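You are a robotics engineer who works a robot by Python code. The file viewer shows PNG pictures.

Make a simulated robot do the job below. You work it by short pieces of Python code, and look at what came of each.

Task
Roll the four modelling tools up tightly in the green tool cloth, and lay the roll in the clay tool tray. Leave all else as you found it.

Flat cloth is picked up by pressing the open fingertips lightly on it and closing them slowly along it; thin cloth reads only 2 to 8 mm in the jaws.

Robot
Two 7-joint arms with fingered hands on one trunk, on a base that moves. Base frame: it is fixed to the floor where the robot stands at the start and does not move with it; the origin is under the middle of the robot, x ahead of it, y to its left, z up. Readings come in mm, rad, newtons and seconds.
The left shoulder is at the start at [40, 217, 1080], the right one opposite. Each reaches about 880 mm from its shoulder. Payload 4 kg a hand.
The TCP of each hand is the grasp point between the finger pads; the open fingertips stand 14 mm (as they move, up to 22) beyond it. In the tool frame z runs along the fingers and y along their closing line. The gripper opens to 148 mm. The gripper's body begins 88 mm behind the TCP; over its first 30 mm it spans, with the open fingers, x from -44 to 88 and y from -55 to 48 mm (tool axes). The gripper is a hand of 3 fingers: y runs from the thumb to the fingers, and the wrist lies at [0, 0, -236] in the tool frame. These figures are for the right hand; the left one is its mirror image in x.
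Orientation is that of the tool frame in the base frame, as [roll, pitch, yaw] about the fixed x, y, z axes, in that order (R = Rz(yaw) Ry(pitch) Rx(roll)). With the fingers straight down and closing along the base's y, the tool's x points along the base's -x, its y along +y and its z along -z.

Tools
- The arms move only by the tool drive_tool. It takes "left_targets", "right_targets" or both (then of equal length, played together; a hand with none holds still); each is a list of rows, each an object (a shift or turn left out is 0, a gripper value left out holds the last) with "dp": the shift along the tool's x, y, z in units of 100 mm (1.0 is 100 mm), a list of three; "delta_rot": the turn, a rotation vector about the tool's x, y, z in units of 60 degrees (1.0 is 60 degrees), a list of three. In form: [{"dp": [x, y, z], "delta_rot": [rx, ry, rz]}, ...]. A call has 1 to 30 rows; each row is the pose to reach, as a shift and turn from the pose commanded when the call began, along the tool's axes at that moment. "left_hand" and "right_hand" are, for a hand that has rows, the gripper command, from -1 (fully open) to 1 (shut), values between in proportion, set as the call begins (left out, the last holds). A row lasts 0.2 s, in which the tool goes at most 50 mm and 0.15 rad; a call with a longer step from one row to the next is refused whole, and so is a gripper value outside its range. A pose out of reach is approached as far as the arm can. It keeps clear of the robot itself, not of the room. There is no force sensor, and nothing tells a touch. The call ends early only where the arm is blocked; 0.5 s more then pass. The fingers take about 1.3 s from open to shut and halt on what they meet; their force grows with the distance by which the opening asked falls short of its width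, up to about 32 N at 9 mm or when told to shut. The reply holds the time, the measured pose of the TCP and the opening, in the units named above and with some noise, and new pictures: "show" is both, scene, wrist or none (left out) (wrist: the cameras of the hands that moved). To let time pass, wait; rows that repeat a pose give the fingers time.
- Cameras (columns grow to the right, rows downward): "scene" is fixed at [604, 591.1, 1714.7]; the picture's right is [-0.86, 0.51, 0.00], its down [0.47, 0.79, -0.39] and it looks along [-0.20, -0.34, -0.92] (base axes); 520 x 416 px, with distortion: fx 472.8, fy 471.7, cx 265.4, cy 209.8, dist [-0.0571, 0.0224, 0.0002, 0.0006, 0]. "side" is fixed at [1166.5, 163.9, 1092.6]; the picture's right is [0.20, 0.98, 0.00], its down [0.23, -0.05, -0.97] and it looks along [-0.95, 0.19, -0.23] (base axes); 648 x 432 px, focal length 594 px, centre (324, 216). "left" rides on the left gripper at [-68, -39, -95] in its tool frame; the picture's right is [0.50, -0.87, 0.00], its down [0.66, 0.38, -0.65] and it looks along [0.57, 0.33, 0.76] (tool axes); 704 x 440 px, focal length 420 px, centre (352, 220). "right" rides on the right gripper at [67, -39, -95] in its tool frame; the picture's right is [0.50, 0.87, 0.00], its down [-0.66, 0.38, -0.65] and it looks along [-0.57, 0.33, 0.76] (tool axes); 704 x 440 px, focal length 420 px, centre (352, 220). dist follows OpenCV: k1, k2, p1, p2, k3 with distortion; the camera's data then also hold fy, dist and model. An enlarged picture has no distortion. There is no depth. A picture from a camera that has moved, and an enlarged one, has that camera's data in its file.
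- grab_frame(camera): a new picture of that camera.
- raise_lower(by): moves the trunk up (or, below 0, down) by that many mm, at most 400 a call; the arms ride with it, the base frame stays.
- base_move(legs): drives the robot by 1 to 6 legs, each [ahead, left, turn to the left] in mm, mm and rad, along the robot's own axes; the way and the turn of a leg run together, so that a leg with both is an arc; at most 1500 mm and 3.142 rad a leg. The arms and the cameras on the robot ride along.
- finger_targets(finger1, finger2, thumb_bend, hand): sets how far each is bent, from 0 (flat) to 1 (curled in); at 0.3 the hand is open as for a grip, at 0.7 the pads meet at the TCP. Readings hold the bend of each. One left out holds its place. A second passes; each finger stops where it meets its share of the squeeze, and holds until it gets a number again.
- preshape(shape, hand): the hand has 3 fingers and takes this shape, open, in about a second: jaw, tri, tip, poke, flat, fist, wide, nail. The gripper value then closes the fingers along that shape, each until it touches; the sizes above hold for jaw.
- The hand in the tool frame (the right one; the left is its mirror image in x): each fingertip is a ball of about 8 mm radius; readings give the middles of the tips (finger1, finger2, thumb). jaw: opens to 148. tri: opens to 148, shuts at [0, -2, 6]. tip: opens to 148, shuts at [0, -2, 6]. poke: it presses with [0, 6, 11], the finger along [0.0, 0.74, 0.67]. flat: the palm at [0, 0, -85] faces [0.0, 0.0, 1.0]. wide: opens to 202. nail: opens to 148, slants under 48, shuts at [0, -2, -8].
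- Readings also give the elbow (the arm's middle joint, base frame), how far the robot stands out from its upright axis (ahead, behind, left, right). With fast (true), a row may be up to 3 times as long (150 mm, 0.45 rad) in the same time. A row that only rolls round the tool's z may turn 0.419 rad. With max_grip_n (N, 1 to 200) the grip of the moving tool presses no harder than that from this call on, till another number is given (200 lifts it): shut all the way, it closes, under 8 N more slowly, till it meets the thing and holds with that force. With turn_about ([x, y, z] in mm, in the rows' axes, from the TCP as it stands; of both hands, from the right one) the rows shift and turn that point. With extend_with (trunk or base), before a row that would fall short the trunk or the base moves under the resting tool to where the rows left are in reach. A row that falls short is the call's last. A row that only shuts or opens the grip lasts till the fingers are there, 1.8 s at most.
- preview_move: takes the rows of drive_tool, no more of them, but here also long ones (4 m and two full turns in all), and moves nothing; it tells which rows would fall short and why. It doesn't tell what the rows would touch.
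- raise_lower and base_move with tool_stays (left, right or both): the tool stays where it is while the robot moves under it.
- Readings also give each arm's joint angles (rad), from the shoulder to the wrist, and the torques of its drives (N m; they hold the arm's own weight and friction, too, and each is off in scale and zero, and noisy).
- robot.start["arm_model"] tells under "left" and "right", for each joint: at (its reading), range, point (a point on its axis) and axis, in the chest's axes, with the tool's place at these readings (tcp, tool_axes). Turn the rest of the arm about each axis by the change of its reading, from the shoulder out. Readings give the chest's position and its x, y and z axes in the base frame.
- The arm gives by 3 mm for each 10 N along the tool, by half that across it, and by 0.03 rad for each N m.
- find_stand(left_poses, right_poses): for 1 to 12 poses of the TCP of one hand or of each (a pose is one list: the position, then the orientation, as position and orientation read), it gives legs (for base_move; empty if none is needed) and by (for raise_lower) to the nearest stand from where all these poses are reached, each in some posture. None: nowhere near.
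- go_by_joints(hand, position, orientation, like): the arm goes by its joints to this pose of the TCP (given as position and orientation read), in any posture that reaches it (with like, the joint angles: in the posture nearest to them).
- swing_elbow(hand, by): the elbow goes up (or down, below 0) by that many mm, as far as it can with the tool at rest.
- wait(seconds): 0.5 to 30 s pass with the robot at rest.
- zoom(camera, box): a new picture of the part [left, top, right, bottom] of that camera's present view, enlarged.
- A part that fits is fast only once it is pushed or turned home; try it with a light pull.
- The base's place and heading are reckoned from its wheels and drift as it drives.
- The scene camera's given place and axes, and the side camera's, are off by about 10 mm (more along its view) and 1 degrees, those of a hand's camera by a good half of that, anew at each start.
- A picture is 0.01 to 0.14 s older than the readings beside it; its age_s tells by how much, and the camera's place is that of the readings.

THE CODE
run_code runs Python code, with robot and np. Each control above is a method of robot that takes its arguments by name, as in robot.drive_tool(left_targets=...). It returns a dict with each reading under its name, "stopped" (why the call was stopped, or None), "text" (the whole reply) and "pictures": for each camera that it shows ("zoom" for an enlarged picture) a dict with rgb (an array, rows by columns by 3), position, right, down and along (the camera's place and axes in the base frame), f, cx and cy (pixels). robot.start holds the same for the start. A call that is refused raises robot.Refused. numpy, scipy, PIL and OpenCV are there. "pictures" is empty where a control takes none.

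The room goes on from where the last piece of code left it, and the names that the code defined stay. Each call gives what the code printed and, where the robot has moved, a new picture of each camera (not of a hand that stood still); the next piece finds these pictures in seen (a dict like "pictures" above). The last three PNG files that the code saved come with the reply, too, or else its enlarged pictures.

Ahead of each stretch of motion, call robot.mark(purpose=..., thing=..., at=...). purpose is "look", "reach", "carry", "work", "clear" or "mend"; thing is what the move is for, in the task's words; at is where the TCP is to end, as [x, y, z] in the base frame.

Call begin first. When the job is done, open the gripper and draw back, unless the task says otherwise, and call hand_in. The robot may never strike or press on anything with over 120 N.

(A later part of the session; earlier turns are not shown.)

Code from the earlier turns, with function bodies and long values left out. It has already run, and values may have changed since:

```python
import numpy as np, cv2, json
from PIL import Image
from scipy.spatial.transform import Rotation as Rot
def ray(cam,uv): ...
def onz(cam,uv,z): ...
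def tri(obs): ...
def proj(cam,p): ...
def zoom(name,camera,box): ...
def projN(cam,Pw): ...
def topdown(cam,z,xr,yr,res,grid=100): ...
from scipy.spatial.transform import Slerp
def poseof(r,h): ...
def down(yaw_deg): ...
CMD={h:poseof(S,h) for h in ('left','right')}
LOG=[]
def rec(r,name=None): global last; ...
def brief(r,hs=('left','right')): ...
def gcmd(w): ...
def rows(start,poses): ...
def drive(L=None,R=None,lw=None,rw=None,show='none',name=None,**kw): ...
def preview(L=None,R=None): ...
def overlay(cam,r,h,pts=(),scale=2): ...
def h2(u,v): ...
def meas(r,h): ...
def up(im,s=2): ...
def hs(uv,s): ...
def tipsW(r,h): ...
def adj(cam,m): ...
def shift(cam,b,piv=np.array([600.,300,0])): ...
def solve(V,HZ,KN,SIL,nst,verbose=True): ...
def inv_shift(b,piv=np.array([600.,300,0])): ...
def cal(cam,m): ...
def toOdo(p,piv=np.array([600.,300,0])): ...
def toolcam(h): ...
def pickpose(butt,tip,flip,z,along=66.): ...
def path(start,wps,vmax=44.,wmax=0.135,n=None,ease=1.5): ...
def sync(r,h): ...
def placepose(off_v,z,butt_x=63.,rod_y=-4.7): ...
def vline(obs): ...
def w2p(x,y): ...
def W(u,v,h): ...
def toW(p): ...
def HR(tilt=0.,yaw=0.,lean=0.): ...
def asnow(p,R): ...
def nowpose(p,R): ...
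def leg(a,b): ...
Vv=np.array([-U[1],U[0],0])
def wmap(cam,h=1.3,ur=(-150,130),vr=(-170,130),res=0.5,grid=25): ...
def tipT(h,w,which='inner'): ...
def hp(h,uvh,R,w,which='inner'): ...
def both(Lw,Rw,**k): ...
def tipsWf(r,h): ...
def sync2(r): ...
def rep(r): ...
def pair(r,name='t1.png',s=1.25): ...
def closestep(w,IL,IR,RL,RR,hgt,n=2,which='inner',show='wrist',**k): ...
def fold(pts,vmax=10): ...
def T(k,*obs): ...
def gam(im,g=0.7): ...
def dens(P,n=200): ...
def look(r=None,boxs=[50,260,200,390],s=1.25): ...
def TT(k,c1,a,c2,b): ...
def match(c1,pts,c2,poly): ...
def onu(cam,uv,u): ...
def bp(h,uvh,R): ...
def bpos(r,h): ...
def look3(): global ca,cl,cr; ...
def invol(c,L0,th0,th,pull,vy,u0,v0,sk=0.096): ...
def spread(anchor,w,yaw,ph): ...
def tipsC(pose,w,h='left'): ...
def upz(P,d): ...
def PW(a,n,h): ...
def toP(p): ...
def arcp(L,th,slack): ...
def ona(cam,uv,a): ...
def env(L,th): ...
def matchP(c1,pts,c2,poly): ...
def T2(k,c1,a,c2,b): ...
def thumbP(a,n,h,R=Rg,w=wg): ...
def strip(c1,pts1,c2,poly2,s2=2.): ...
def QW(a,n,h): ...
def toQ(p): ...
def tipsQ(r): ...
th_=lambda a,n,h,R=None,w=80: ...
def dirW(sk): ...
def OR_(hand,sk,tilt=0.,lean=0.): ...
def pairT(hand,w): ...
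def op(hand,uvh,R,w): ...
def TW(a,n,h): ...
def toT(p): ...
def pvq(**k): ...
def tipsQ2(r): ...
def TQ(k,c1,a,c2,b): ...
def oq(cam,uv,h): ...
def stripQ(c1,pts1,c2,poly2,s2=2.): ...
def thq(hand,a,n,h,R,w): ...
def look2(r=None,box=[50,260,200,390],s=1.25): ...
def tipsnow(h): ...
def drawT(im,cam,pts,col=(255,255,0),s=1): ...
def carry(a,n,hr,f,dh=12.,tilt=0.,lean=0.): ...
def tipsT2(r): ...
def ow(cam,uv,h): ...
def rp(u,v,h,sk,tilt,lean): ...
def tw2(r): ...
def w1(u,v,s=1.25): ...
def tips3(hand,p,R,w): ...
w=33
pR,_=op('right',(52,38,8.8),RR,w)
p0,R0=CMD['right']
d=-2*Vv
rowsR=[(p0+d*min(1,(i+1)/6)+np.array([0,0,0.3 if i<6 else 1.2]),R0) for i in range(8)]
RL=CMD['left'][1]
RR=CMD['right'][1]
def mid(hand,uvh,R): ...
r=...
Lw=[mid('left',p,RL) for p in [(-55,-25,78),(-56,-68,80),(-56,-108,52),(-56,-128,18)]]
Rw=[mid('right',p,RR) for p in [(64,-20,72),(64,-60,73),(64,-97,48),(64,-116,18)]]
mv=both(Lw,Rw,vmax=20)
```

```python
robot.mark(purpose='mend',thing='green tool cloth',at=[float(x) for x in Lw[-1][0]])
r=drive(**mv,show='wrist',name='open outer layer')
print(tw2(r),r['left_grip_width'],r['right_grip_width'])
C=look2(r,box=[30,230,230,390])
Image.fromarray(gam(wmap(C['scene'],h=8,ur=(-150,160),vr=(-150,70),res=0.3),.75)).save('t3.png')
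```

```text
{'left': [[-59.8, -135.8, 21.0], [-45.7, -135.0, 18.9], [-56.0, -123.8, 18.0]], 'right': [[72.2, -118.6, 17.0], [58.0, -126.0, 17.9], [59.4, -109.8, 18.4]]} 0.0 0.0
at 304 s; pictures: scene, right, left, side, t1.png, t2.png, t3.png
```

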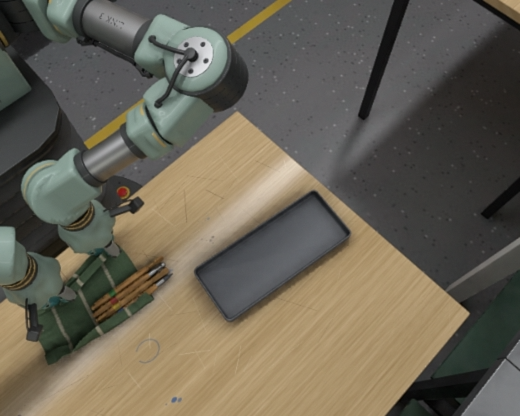

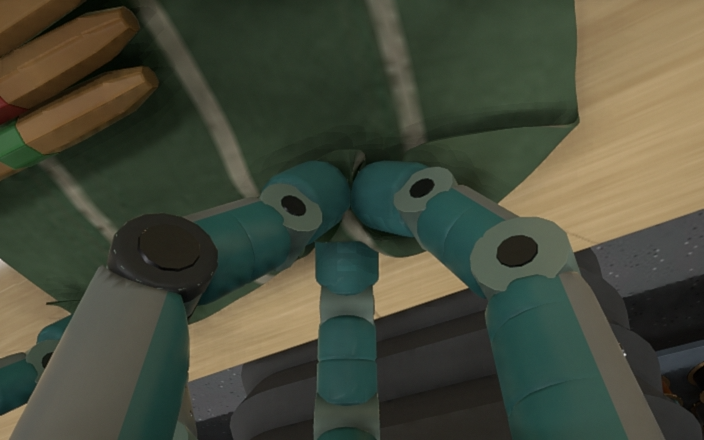

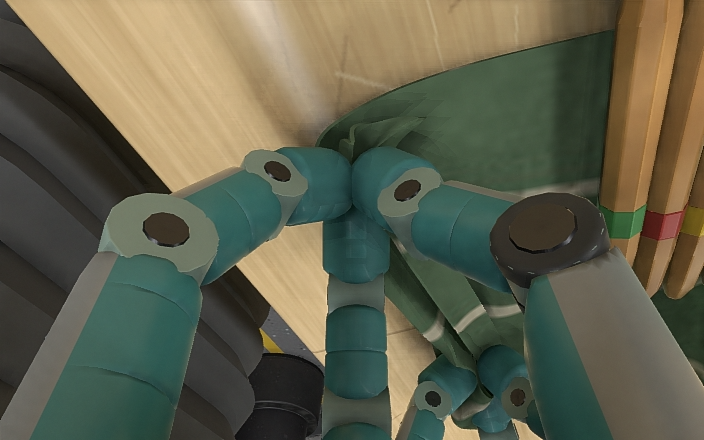

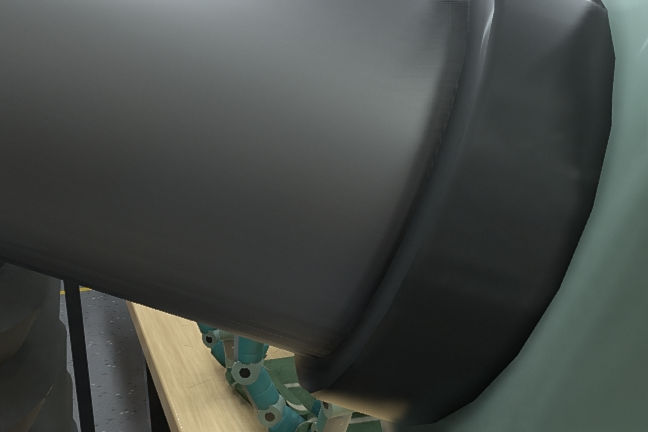

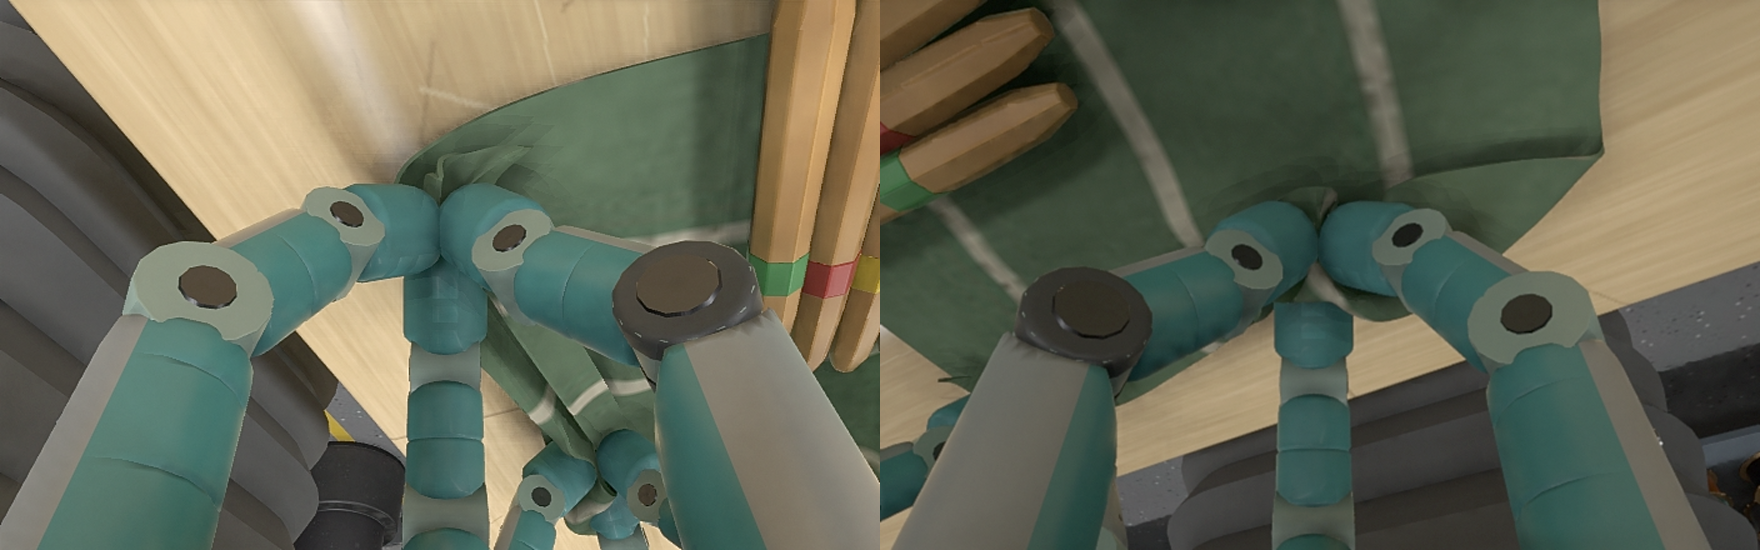

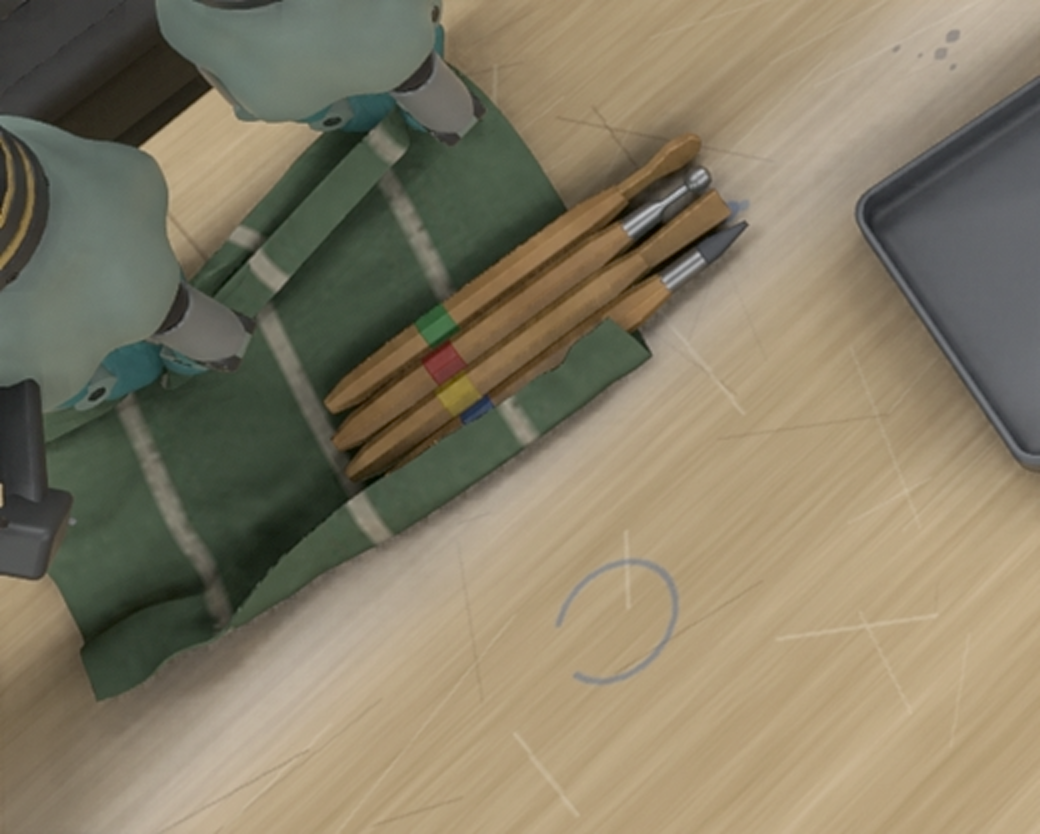

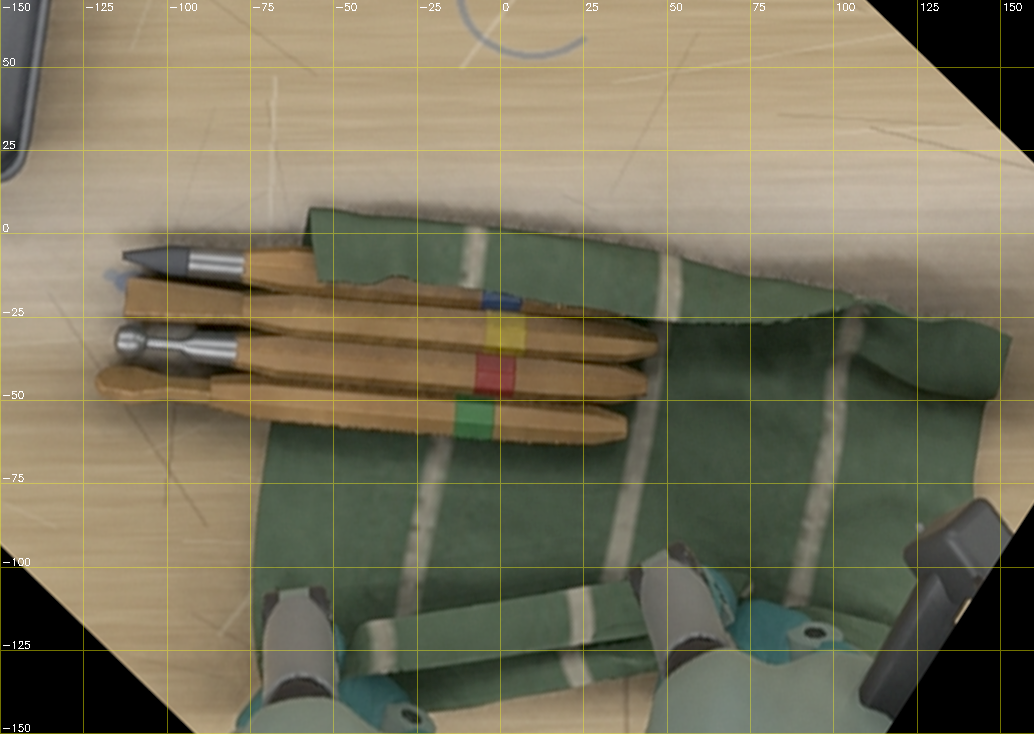

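```python
zs=[]
for i,box in enumerate([[35,315,105,371],[85,275,155,331],[120,248,190,304]]):
    z=robot.zoom(camera='scene',box=box)['pictures']['zoom']; zs.append(cal(z,'scene'))
    Image.fromarray(up(gam(z['rgb'],.65),2)).save(f't{i+1}.png')
for i,(n,r_) in enumerate(LOG[:39]):
    if 'left_fingertips' in r_ and 'right_fingertips' in r_:
        t=tw2(r_)
        print(i,n, r_.get('left_grip_width'), r_.get('right_grip_width'), 'L',np.round(t['left']).astype(int).tolist(),'R',np.round(t['right']).astype(int).tolist())
    else: print(i,n)
```

```text
0 hoverY 45.6 147.7 L [[-301, 331, 60], [-304, 276, 59], [-257, 301, 60]] R [[-390, -147, 221], [-251, -176, 222], [-346, -283, 221]]
1 downY 45.7 147.7 L [[-299, 331, 11], [-302, 276, 10], [-255, 300, 11]] R [[-390, -147, 221], [-251, -176, 222], [-346, -283, 221]]
2 closeY 15.9 147.7 L [[-293, 316, 11], [-293, 291, 10], [-266, 301, 10]] R [[-389, -149, 220], [-249, -178, 221], [-344, -284, 220]]
3 liftY 13.9 147.7 L [[-278, 297, 88], [-280, 284, 88], [-258, 286, 85]] R [[-389, -148, 220], [-249, -178, 221], [-344, -284, 220]]
4 base1 13.9 147.7 L [[-88, 161, 88], [-94, 150, 88], [-73, 144, 85]] R [[-342, -221, 219], [-221, -295, 220], [-346, -364, 219]]
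5 hoverPY 13.9 147.7 L [[30, 6, 45], [17, 6, 44], [23, -15, 42]] R [[-344, -220, 220], [-223, -294, 220], [-348, -363, 220]]
6 placeY 13.9 147.7 L [[20, 3, 16], [7, 4, 16], [12, -18, 13]] R [[-344, -220, 219], [-223, -295, 220], [-348, -363, 220]]
7 openY 44.1 147.7 L [[38, 12, 13], [-13, 12, 13], [13, -32, 14]] R [[-344, -220, 219], [-223, -295, 220], [-348, -363, 220]]
8 atR 45.1 147.7 L [[-402, 318, 10], [-384, 269, 9], [-351, 309, 10]] R [[-344, -221, 220], [-223, -296, 221], [-348, -364, 220]]
9 closeR 22.9 147.7 L [[-394, 311, 10], [-382, 281, 10], [-361, 304, 10]] R [[-344, -221, 220], [-223, -296, 220], [-348, -364, 220]]
10 hoverPR 0.0 147.7 L [[10, -33, 40], [22, -33, 39], [16, -22, 40]] R [[-344, -220, 219], [-223, -294, 220], [-348, -363, 220]]
11 atG 43.0 147.7 L [[-245, -84, 10], [-194, -72, 10], [-228, -33, 11]] R [[-344, -220, 219], [-223, -295, 220], [-348, -363, 219]]
12 closeG 19.6 147.7 L [[-228, -71, 14], [-215, -69, 13], [-225, -48, 10]] R [[-344, -220, 219], [-223, -295, 220], [-348, -363, 219]]
13 liftG 18.3 147.7 L [[-204, -68, 52], [-191, -65, 52], [-201, -45, 49]] R [[-344, -220, 219], [-223, -295, 220], [-348, -363, 219]]
14 hoverPG 18.3 147.7 L [[7, -37, 38], [21, -37, 38], [14, -15, 35]] R [[-344, -220, 219], [-223, -295, 220], [-348, -363, 219]]
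15 placeG 19.1 147.7 L [[7, -36, 30], [19, -36, 30], [14, -14, 26]] R [[-344, -220, 219], [-223, -295, 220], [-348, -363, 219]]
16 openG 43.8 147.7 L [[-13, -45, 26], [39, -44, 26], [12, 1, 26]] R [[-344, -220, 219], [-223, -295, 220], [-348, -363, 219]]
17 atB 44.8 147.7 L [[-357, -161, 9], [-305, -166, 9], [-327, -118, 10]] R [[-345, -220, 219], [-224, -295, 220], [-349, -363, 220]]
18 closeB 22.8 147.7 L [[-335, -154, 14], [-321, -154, 13], [-327, -130, 10]] R [[-344, -220, 219], [-223, -295, 220], [-348, -363, 219]]
19 liftB 20.7 147.7 L [[-314, -148, 52], [-300, -150, 52], [-304, -128, 50]] R [[-344, -220, 219], [-223, -295, 220], [-348, -363, 219]]
20 hoverPB 20.7 147.7 L [[8, -2, 43], [22, -3, 44], [16, 19, 42]] R [[-344, -220, 219], [-223, -295, 220], [-348, -363, 219]]
21 placeB 20.7 147.7 L [[9, -10, 27], [24, -10, 27], [17, 12, 26]] R [[-344, -220, 219], [-223, -295, 220], [-348, -363, 219]]
22 openB 43.6 147.7 L [[-10, -18, 24], [42, -17, 23], [15, 27, 22]] R [[-344, -220, 219], [-223, -295, 220], [-348, -363, 219]]
23 atR2 44.4 147.7 L [[-408, 319, 10], [-386, 272, 9], [-357, 315, 9]] R [[-344, -220, 219], [-223, -295, 220], [-348, -363, 219]]
24 closeR2 18.1 147.7 L [[-391, 307, 12], [-385, 295, 12], [-369, 309, 9]] R [[-344, -220, 219], [-223, -295, 220], [-348, -363, 219]]
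25 liftR 17.8 147.7 L [[-381, 296, 52], [-374, 283, 53], [-359, 299, 50]] R [[-344, -220, 219], [-223, -295, 220], [-348, -363, 219]]
26 hoverPR2 17.8 147.7 L [[2, -30, 50], [16, -30, 51], [9, -9, 47]] R [[-344, -220, 219], [-223, -294, 220], [-348, -363, 220]]
27 placeR 17.8 147.7 L [[3, -27, 26], [17, -27, 26], [10, -6, 23]] R [[-344, -220, 219], [-223, -295, 220], [-348, -363, 219]]
28 openR 45.1 147.7 L [[-16, -37, 23], [37, -36, 23], [9, 9, 23]] R [[-344, -220, 219], [-223, -295, 220], [-348, -363, 219]]
29 raise 45.1 147.7 L [[-16, -37, 122], [37, -36, 122], [9, 9, 122]] R [[-342, -221, 318], [-221, -295, 319], [-346, -363, 318]]
30 ready 37.7 35.7 L [[-238, -281, 116], [-262, -320, 116], [-216, -321, 125]] R [[-354, -474, 118], [-331, -435, 118], [-309, -476, 125]]
31 base2 37.7 35.7 L [[-108, 30, 116], [-62, 29, 116], [-85, 69, 124]] R [[117, 26, 117], [71, 26, 118], [95, 66, 125]]
32 hoverF1 37.7 35.7 L [[-107, 76, 14], [-62, 76, 14], [-85, 116, 22]] R [[98, 75, 14], [52, 74, 14], [76, 114, 22]]
33 pressF1 38.6 36.2 L [[-104, 79, 11], [-58, 79, 10], [-80, 117, 16]] R [[92, 75, 11], [48, 74, 10], [70, 114, 17]]
34 close28 28.8 25.2 L [[-93, 80, 10], [-61, 79, 9], [-76, 110, 16]] R [[72, 80, 16], [61, 82, 18], [66, 95, 17]]
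35 close19 21.7 18.9 L [[-80, 81, 13], [-63, 80, 12], [-72, 95, 14]] R [[68, 80, 13], [57, 81, 13], [62, 93, 14]]
36 closeL0 0.0 19.4 L [[-71, 78, 10], [-58, 79, 9], [-64, 87, 11]] R [[82, 78, 14], [51, 78, 14], [65, 105, 19]]
37 pressR2 0.0 38.2 L [[-71, 79, 10], [-57, 79, 10], [-63, 88, 11]] R [[94, 75, 12], [48, 75, 11], [71, 115, 18]]
38 closeR0 0.0 0.9 L [[-71, 79, 10], [-57, 79, 10], [-63, 88, 11]] R [[67, 77, 10], [45, 73, 10], [57, 87, 11]]
at 307 s; pictures: t1.png, t2.png, t3.png
```

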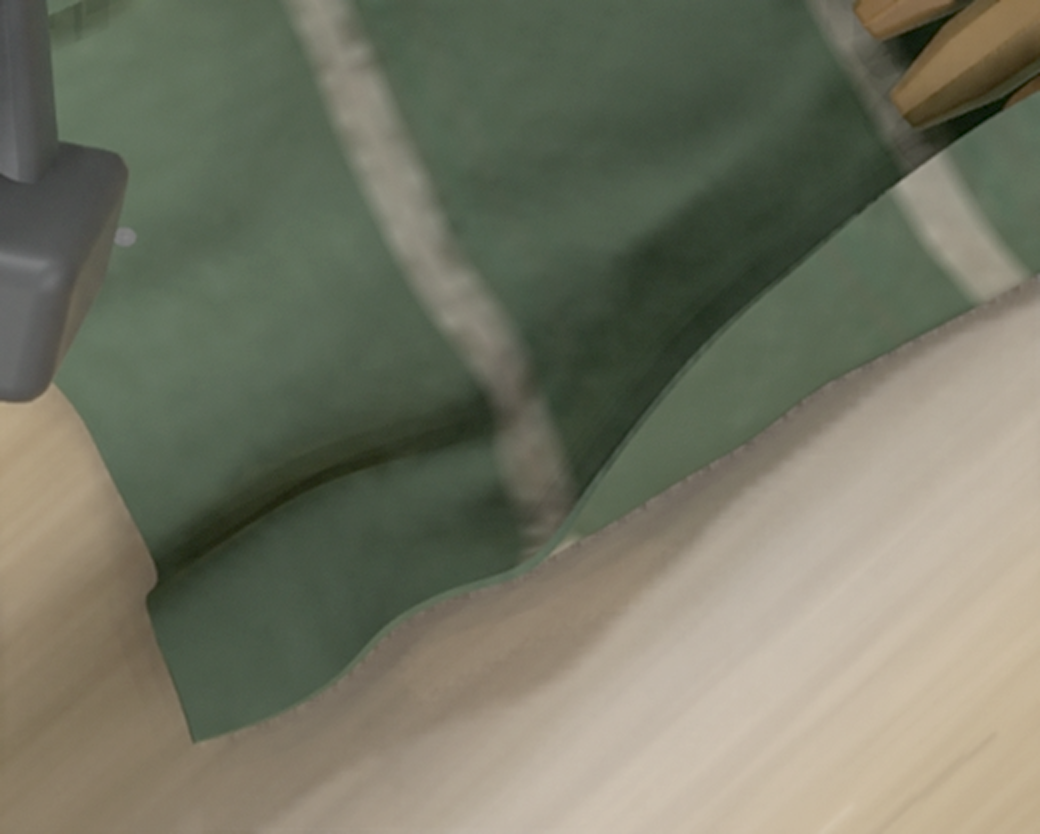

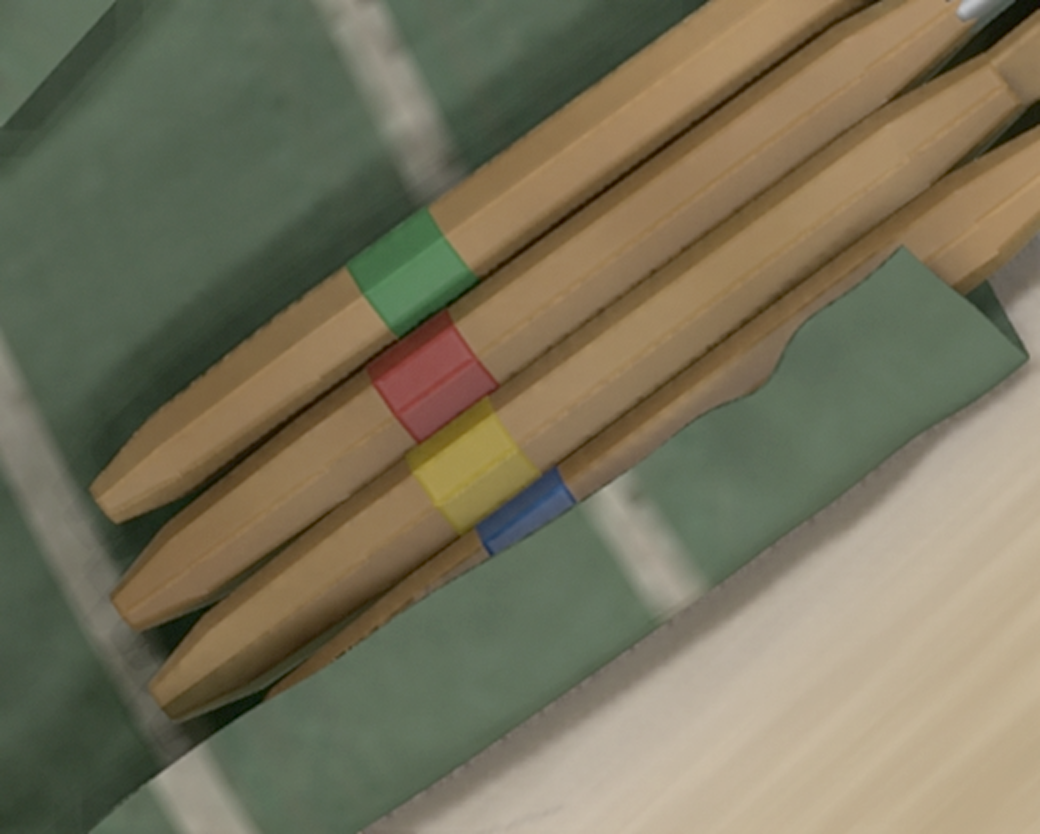

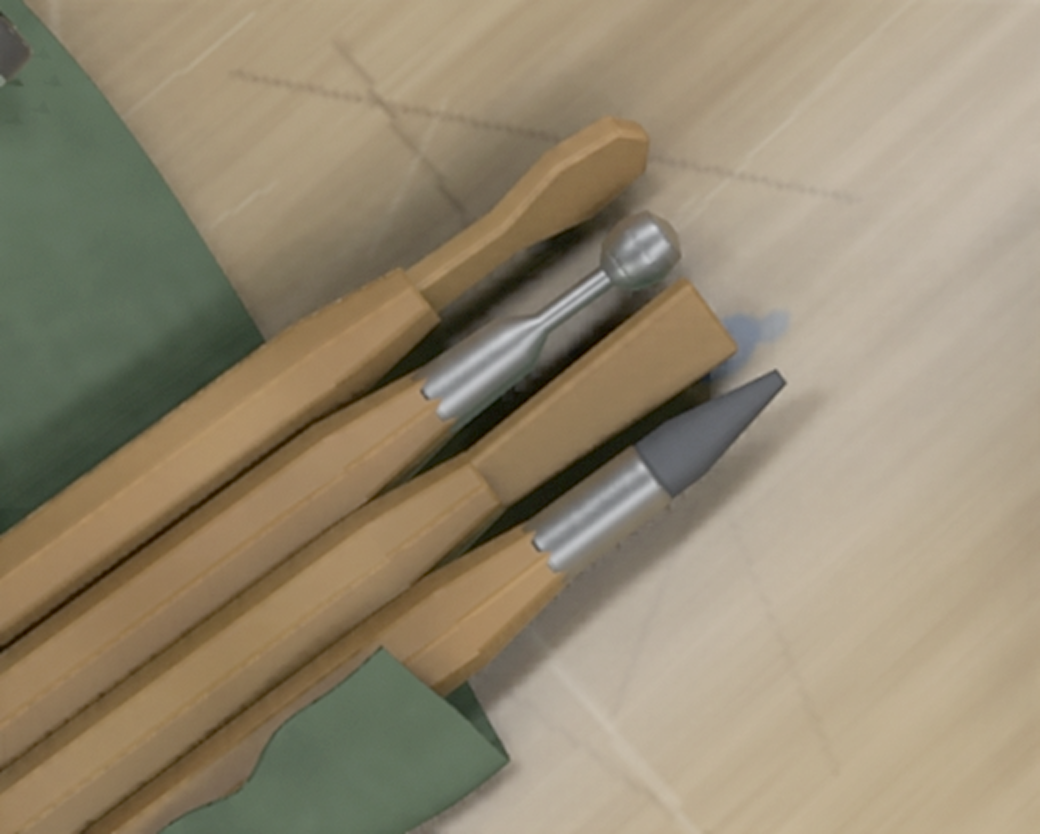

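```python
for i in range(74,101): print(i,LOG[i][0],list(LOG[i][1].get('pictures',{}).keys()))
def sheet(idx,name):
    rws=[]
    for i in idx:
        P_=LOG[i][1]['pictures']; row=[]
        for k in ('left','right'):
            im=gam(P_[k]['rgb'],.75).copy() if k in P_ else np.zeros((440,704,3),np.uint8)
            cv2.putText(im,f'{i} {LOG[i][0]}',(5,20),0,.6,(255,255,0),2); row.append(im)
        rws.append(np.hstack(row))
    Image.fromarray(np.vstack(rws)).save(name)
sheet([90,92,93],'t1.png'); sheet([94,95,96],'t2.png'); sheet([97,81,82],'t3.png')
```

```text
74 hoverT ['right']
75 iron1 ['right']
76 pressT ['right', 'left']
77 closeT ['right', 'left']
78 easeT ['right', 'left']
79 tailup ['right', 'left']
80 tailover ['right', 'left']
81 release tail ['right', 'left']
82 over bundle ['right', 'left']
83 down on bundle []
84 grip bundle ['left']
85 lift bundle ['left']
86 down on bundle 2 ['left']
87 sink []
88 grip bundle 2 ['left']
89 test lift 2 ['left']
90 over ends ['right', 'left']
91 thumbs on tail ['right', 'left']
92 snug tail ['right', 'left']
93 centre on ends []
94 pinch right end ['right']
95 pinch left end []
96 raise left for pinch ['left']
97 test lift 3 ['right', 'left']
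98 carry to tray ['right', 'left']
99 drag back ['right', 'left']
100 release right end ['right', 'left']
at 307 s; pictures: t1.png, t2.png, t3.png
```

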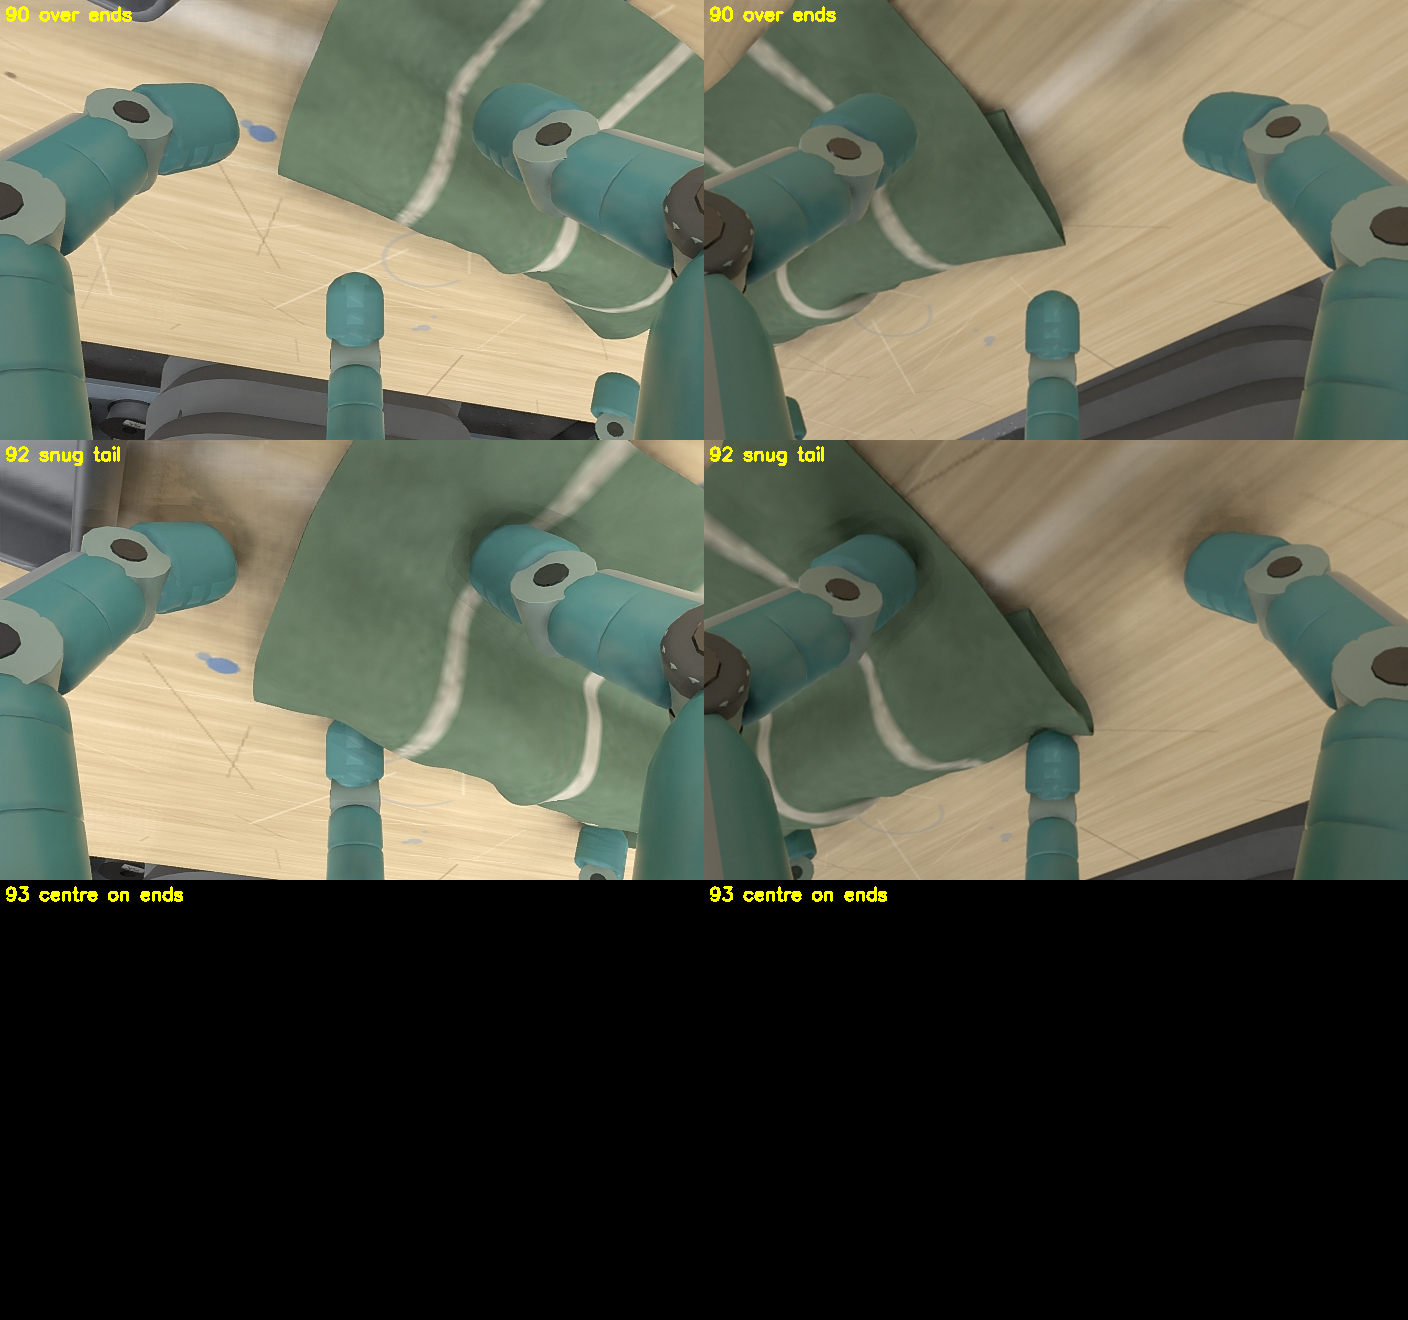

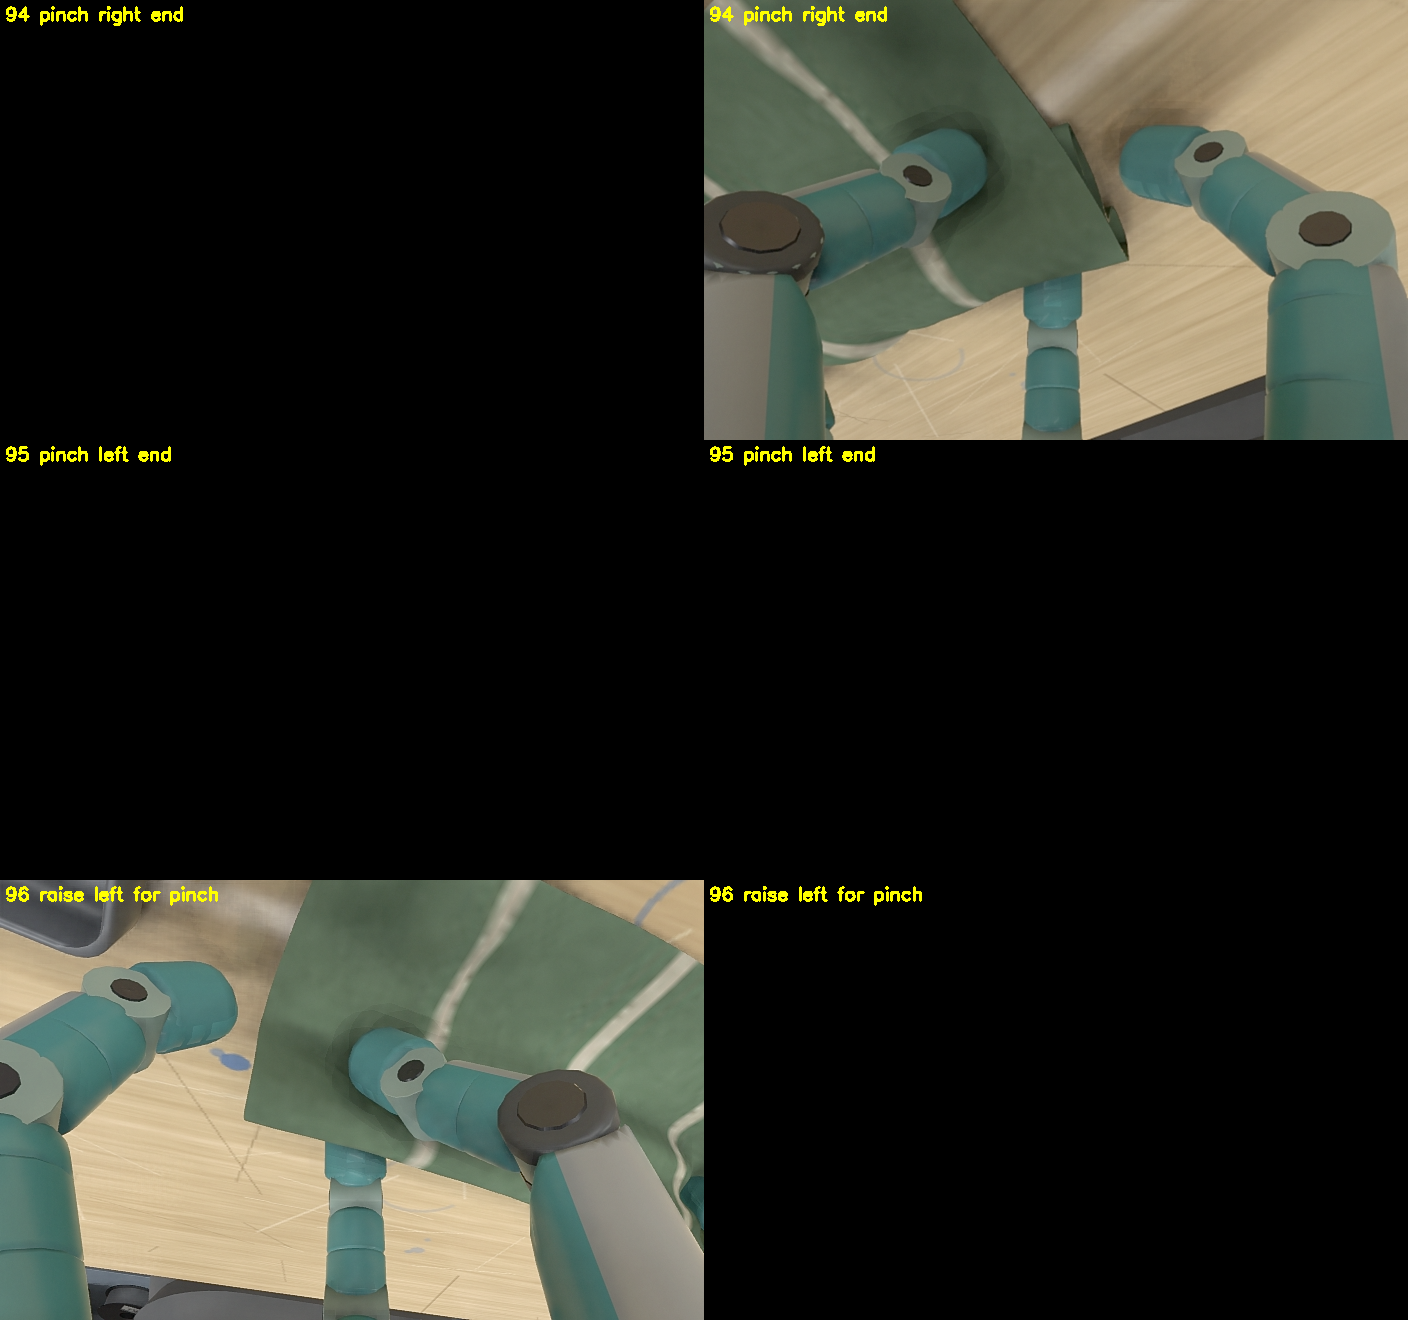

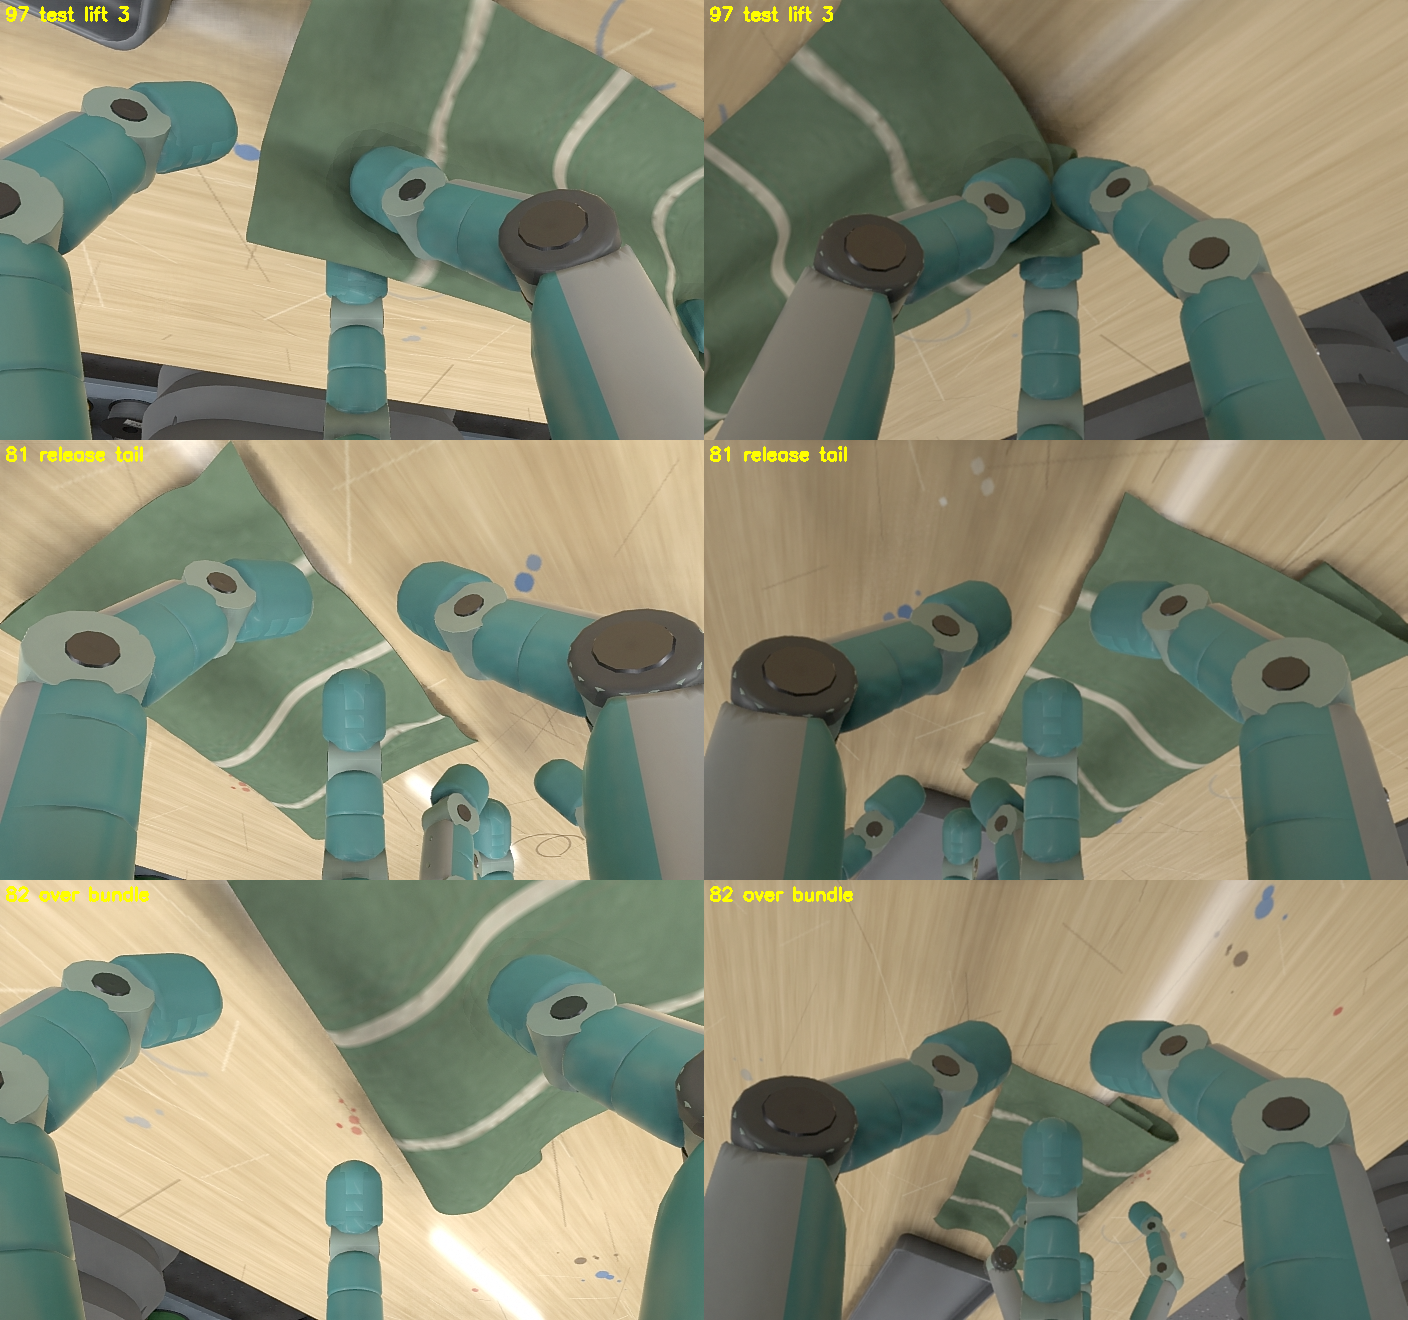

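```python
pts={'G tip':(2,(637,128)),'G neck':(2,(420,292)),'R ball':(2,(641,250)),'R fer':(2,(432,402)),'Y c1':(2,(689,283)),'Y c2':(2,(737,350)),'Y neck':(2,(484,478)),'B tip':(2,(782,378)),'B fer':(2,(545,550)),
     'G butt':(1,(104,504)),'R butt':(1,(124,612)),'Y butt':(1,(162,703)),'G band':(1,(412,272)),'R band':(1,(433,378)),'Y band':(1,(470,465))}
TP={}
for k,(i,p) in pts.items(): TP[k]=np.array(ow(zs[i],h2(*p),8.5)); print(k,TP[k])
for k,(i,p,h) in {'left edge':(2,(262,338),1.5),'left edge2':(2,(160,170),1.5),'flap cornerL':(2,(382,648),20),'flap backL':(2,(508,760),18),'flap baseL':(2,(468,685),2),'right edge':(0,(150,570),1.5),'right edge2':(0,(80,425),1.5),'right corner':(0,(194,740),15)}.items():
    print(k,ow(zs[i],h2(*p),h))
for a,b in (('G tip','G butt'),('R ball','R butt'),('Y neck','Y butt')):
    d=TP[b]-TP[a]; print(a,np.degrees(np.arctan2(d[1],d[0])).round(1),np.linalg.norm(d).round(1))
```

```text
G tip [-121.2  -45.1    8.5]
G neck [-87.2 -47.4   8.5]
R ball [-111.1  -31.9    8.5]
R fer [-79.2 -34.9   8.5]
Y c1 [-112.7  -24.2    8.5]
Y c2 [-111.5  -13.1    8.5]
Y neck [-77.7 -22.5   8.5]
B tip [-113.3   -6.2    8.5]
B fer [-77.4  -9.8   8.5]
G butt [ 37.3 -58.    8.5]
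R butt [ 43.4 -45.3   8.5]
Y butt [ 46.7 -32.9   8.5]
G band [ -8.1 -54.9   8.5]
R band [ -1.8 -42.2   8.5]
Y band [  1.5 -30.1   8.5]
left edge [-68.8, -59.4, 1.5]
left edge2 [-73.3, -86.6, 1.5]
flap cornerL [-54.9, -10.3, 20.0]
flap backL [-57.3, 10.9, 18.0]
flap baseL [-59.5, -5.2, 2.0]
right edge [147.7, -54.6, 1.5]
right edge2 [144.2, -75.3, 1.5]
right corner [151.6, -28.9, 15.0]
G tip -4.7 159.0
R ball -5.0 155.1
Y neck -4.8 124.8
at 307 s; pictures: none, as the robot has not moved
```

```python
SKC=-9.5; SKP=-4.8
def K(a,c,h,sk=None):
    s=np.radians(SKC if sk is None else sk); return (a*np.cos(s)-c*np.sin(s),a*np.sin(s)+c*np.cos(s),h)
def toK(q):
    s=np.radians(SKC); return np.array([q[0]*np.cos(s)+q[1]*np.sin(s),-q[0]*np.sin(s)+q[1]*np.cos(s),q[2]])
def HK(tilt=0.,yaw=0.,lean=0.,sk=None):
    sk=SKC if sk is None else sk
    return Rot.from_rotvec(dirW(sk+90)*np.radians(lean))*Rot.from_rotvec(dirW(sk)*np.radians(tilt))*HR(0,sk+yaw,0)
def sl(R0,R1,f): return Slerp([0,1],Rot.concatenate([R0,R1]))(f)
RP=OR_('left',SKP,0,-25); WP=70
def lane(v0,u0,u,h): return (u,v0+(u-u0)*np.tan(np.radians(SKP)),h)
RL0=CMD['left'][1]; RR0=CMD['right'][1]
Lw=[mid('left',(-59,-126,38),sl(RL0,RP,.12))+(14,),
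    hp('left',lane(-38.8+2,-122,-138,34),RP,WP,'outer'),
    hp('left',lane(-38.8+2,-122,-135,12),RP,WP,'outer')+(12,)]
RU=HK(25); WU=64
print([toK(q).round(0) for q in [(64,-52,0),(131,-64,0)]])
Rw=[mid('right',(66,-116,38),sl(RR0,RU,.12))+(14,),
    hp('right',K(106,-54,27),RU,WU,'pair'),
    hp('right',K(106,-42,12.5),RU,WU,'pair')+(14,)]
mv=both(Lw,Rw); print(len(mv['L']),pvq(**mv))
for h,P_,w in (('left',mv['L'],WP),('right',mv['R'],WU)):
    for p,R in P_: print(h,tips3(h,p,R,w))
st=path(Rw[-1][:2],[hp('right',K(106,-10,12),RU,WU,'pair'),hp('right',K(106,22,12),RU,WU,'pair')],vmax=15)
print(len(st),pvq(R=mv['R']+st))
pu=path(Lw[-1][:2],[hp('left',lane(-38.8+2,-122,-46.5,12),RP,WP,'outer')],vmax=12); print(len(pu),pvq(L=mv['L']+pu))
```

```text
[array([ 72., -41.,   0.]), array([140., -42.,   0.])]
11 every row is in reach
left [[-90.8, -153.7, 21.5], [-16.9, -144.5, 22.4], [-61.8, -85.1, 23.1]]
left [[-93.3, -151.2, 32.3], [-19.1, -145.3, 35.2], [-61.3, -84.0, 35.2]]
left [[-100.5, -141.7, 37.0], [-26.3, -143.5, 44.1], [-62.1, -78.2, 42.9]]
left [[-110.1, -122.8, 38.2], [-37.3, -132.8, 49.9], [-65.6, -63.9, 47.7]]
left [[-120.4, -98.6, 38.5], [-49.9, -116.6, 54.4], [-70.4, -45.1, 51.9]]
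left [[-129.5, -73.5, 37.8], [-62.5, -99.3, 57.6], [-75.0, -25.9, 55.3]]
left [[-136.0, -51.6, 36.5], [-73.6, -84.9, 59.9], [-77.9, -10.5, 58.2]]
left [[-138.3, -37.5, 34.6], [-81.5, -77.6, 61.1], [-77.5, -3.3, 60.6]]
left [[-136.9, -35.4, 25.9], [-81.8, -77.4, 53.2], [-75.6, -3.2, 53.2]]
left [[-135.5, -35.6, 15.7], [-80.4, -77.6, 43.0], [-74.2, -3.4, 43.0]]
left [[-135.0, -35.7, 12.0], [-79.9, -77.7, 39.3], [-73.6, -3.5, 39.3]]
right [[104.3, -115.9, 22.0], [44.4, -150.7, 21.8], [44.2, -81.4, 22.4]]
right [[105.1, -117.3, 32.9], [44.0, -150.0, 32.2], [46.3, -80.8, 34.3]]
right [[107.4, -120.1, 37.2], [43.7, -147.3, 35.5], [51.9, -78.7, 41.3]]
right [[111.2, -119.6, 36.3], [45.1, -140.3, 33.9], [60.1, -73.3, 43.8]]
right [[115.9, -115.3, 35.0], [48.1, -129.3, 32.3], [69.7, -64.9, 46.1]]
right [[120.7, -108.0, 33.4], [51.9, -115.0, 30.9], [79.8, -54.0, 48.3]]
right [[125.1, -97.9, 31.4], [55.9, -98.0, 29.5], [89.9, -41.3, 50.1]]
right [[128.5, -85.7, 28.9], [59.5, -78.9, 28.0], [99.1, -27.2, 51.6]]
right [[130.4, -73.5, 24.7], [62.0, -62.1, 24.7], [105.2, -14.1, 50.1]]
right [[131.4, -67.0, 15.7], [63.1, -55.6, 15.7], [106.2, -7.7, 41.1]]
right [[131.8, -64.6, 12.5], [63.4, -53.2, 12.5], [106.6, -5.3, 37.9]]
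6 every row is in reach
9 every row is in reach
at 310 s; pictures: scene, side
```

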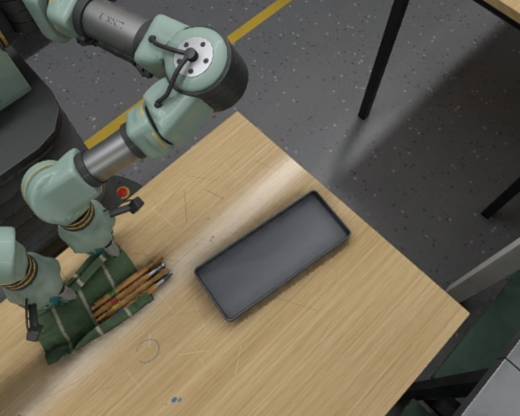

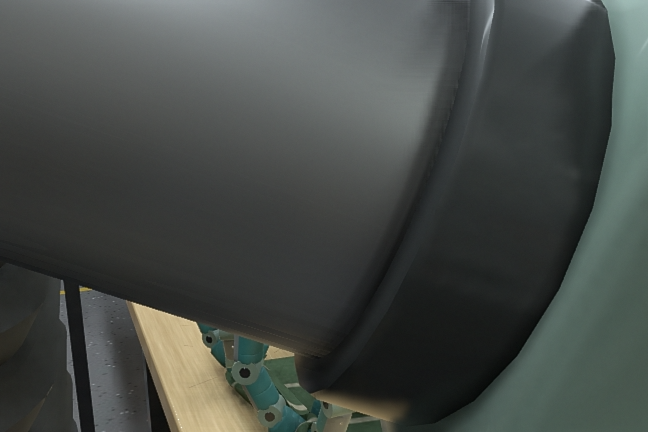

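```python
Lw[0]=mid('left',(-67,-126,46),sl(RL0,RP,.15))+(16,)
Rw[0]=mid('right',(75,-116,48),sl(RR0,RU,.15))+(16,)
mv=both(Lw,Rw)
robot.mark(purpose='mend',thing='modelling tools',at=[float(x) for x in Lw[-1][0]])
r=drive(**mv,lw=WP,rw=WU,max_grip_n=200,show='wrist',name='to push start')
print(tw2(r),r['left_grip_width'],r['right_grip_width'])
C=look2(r,box=[20,220,220,380])
Image.fromarray(gam(wmap(C['scene'],h=8,ur=(-160,170),vr=(-200,50),res=0.33),.75)).save('t3.png')
```

```text
{'left': [[-134.0, -37.4, 13.6], [-79.5, -79.2, 39.6], [-72.7, -6.2, 39.4]], 'right': [[133.5, -63.9, 11.3], [63.9, -52.5, 11.9], [107.4, -4.4, 36.7]]} 69.8 63.9
at 313 s; pictures: scene, right, left, side, t1.png, t2.png, t3.png
```

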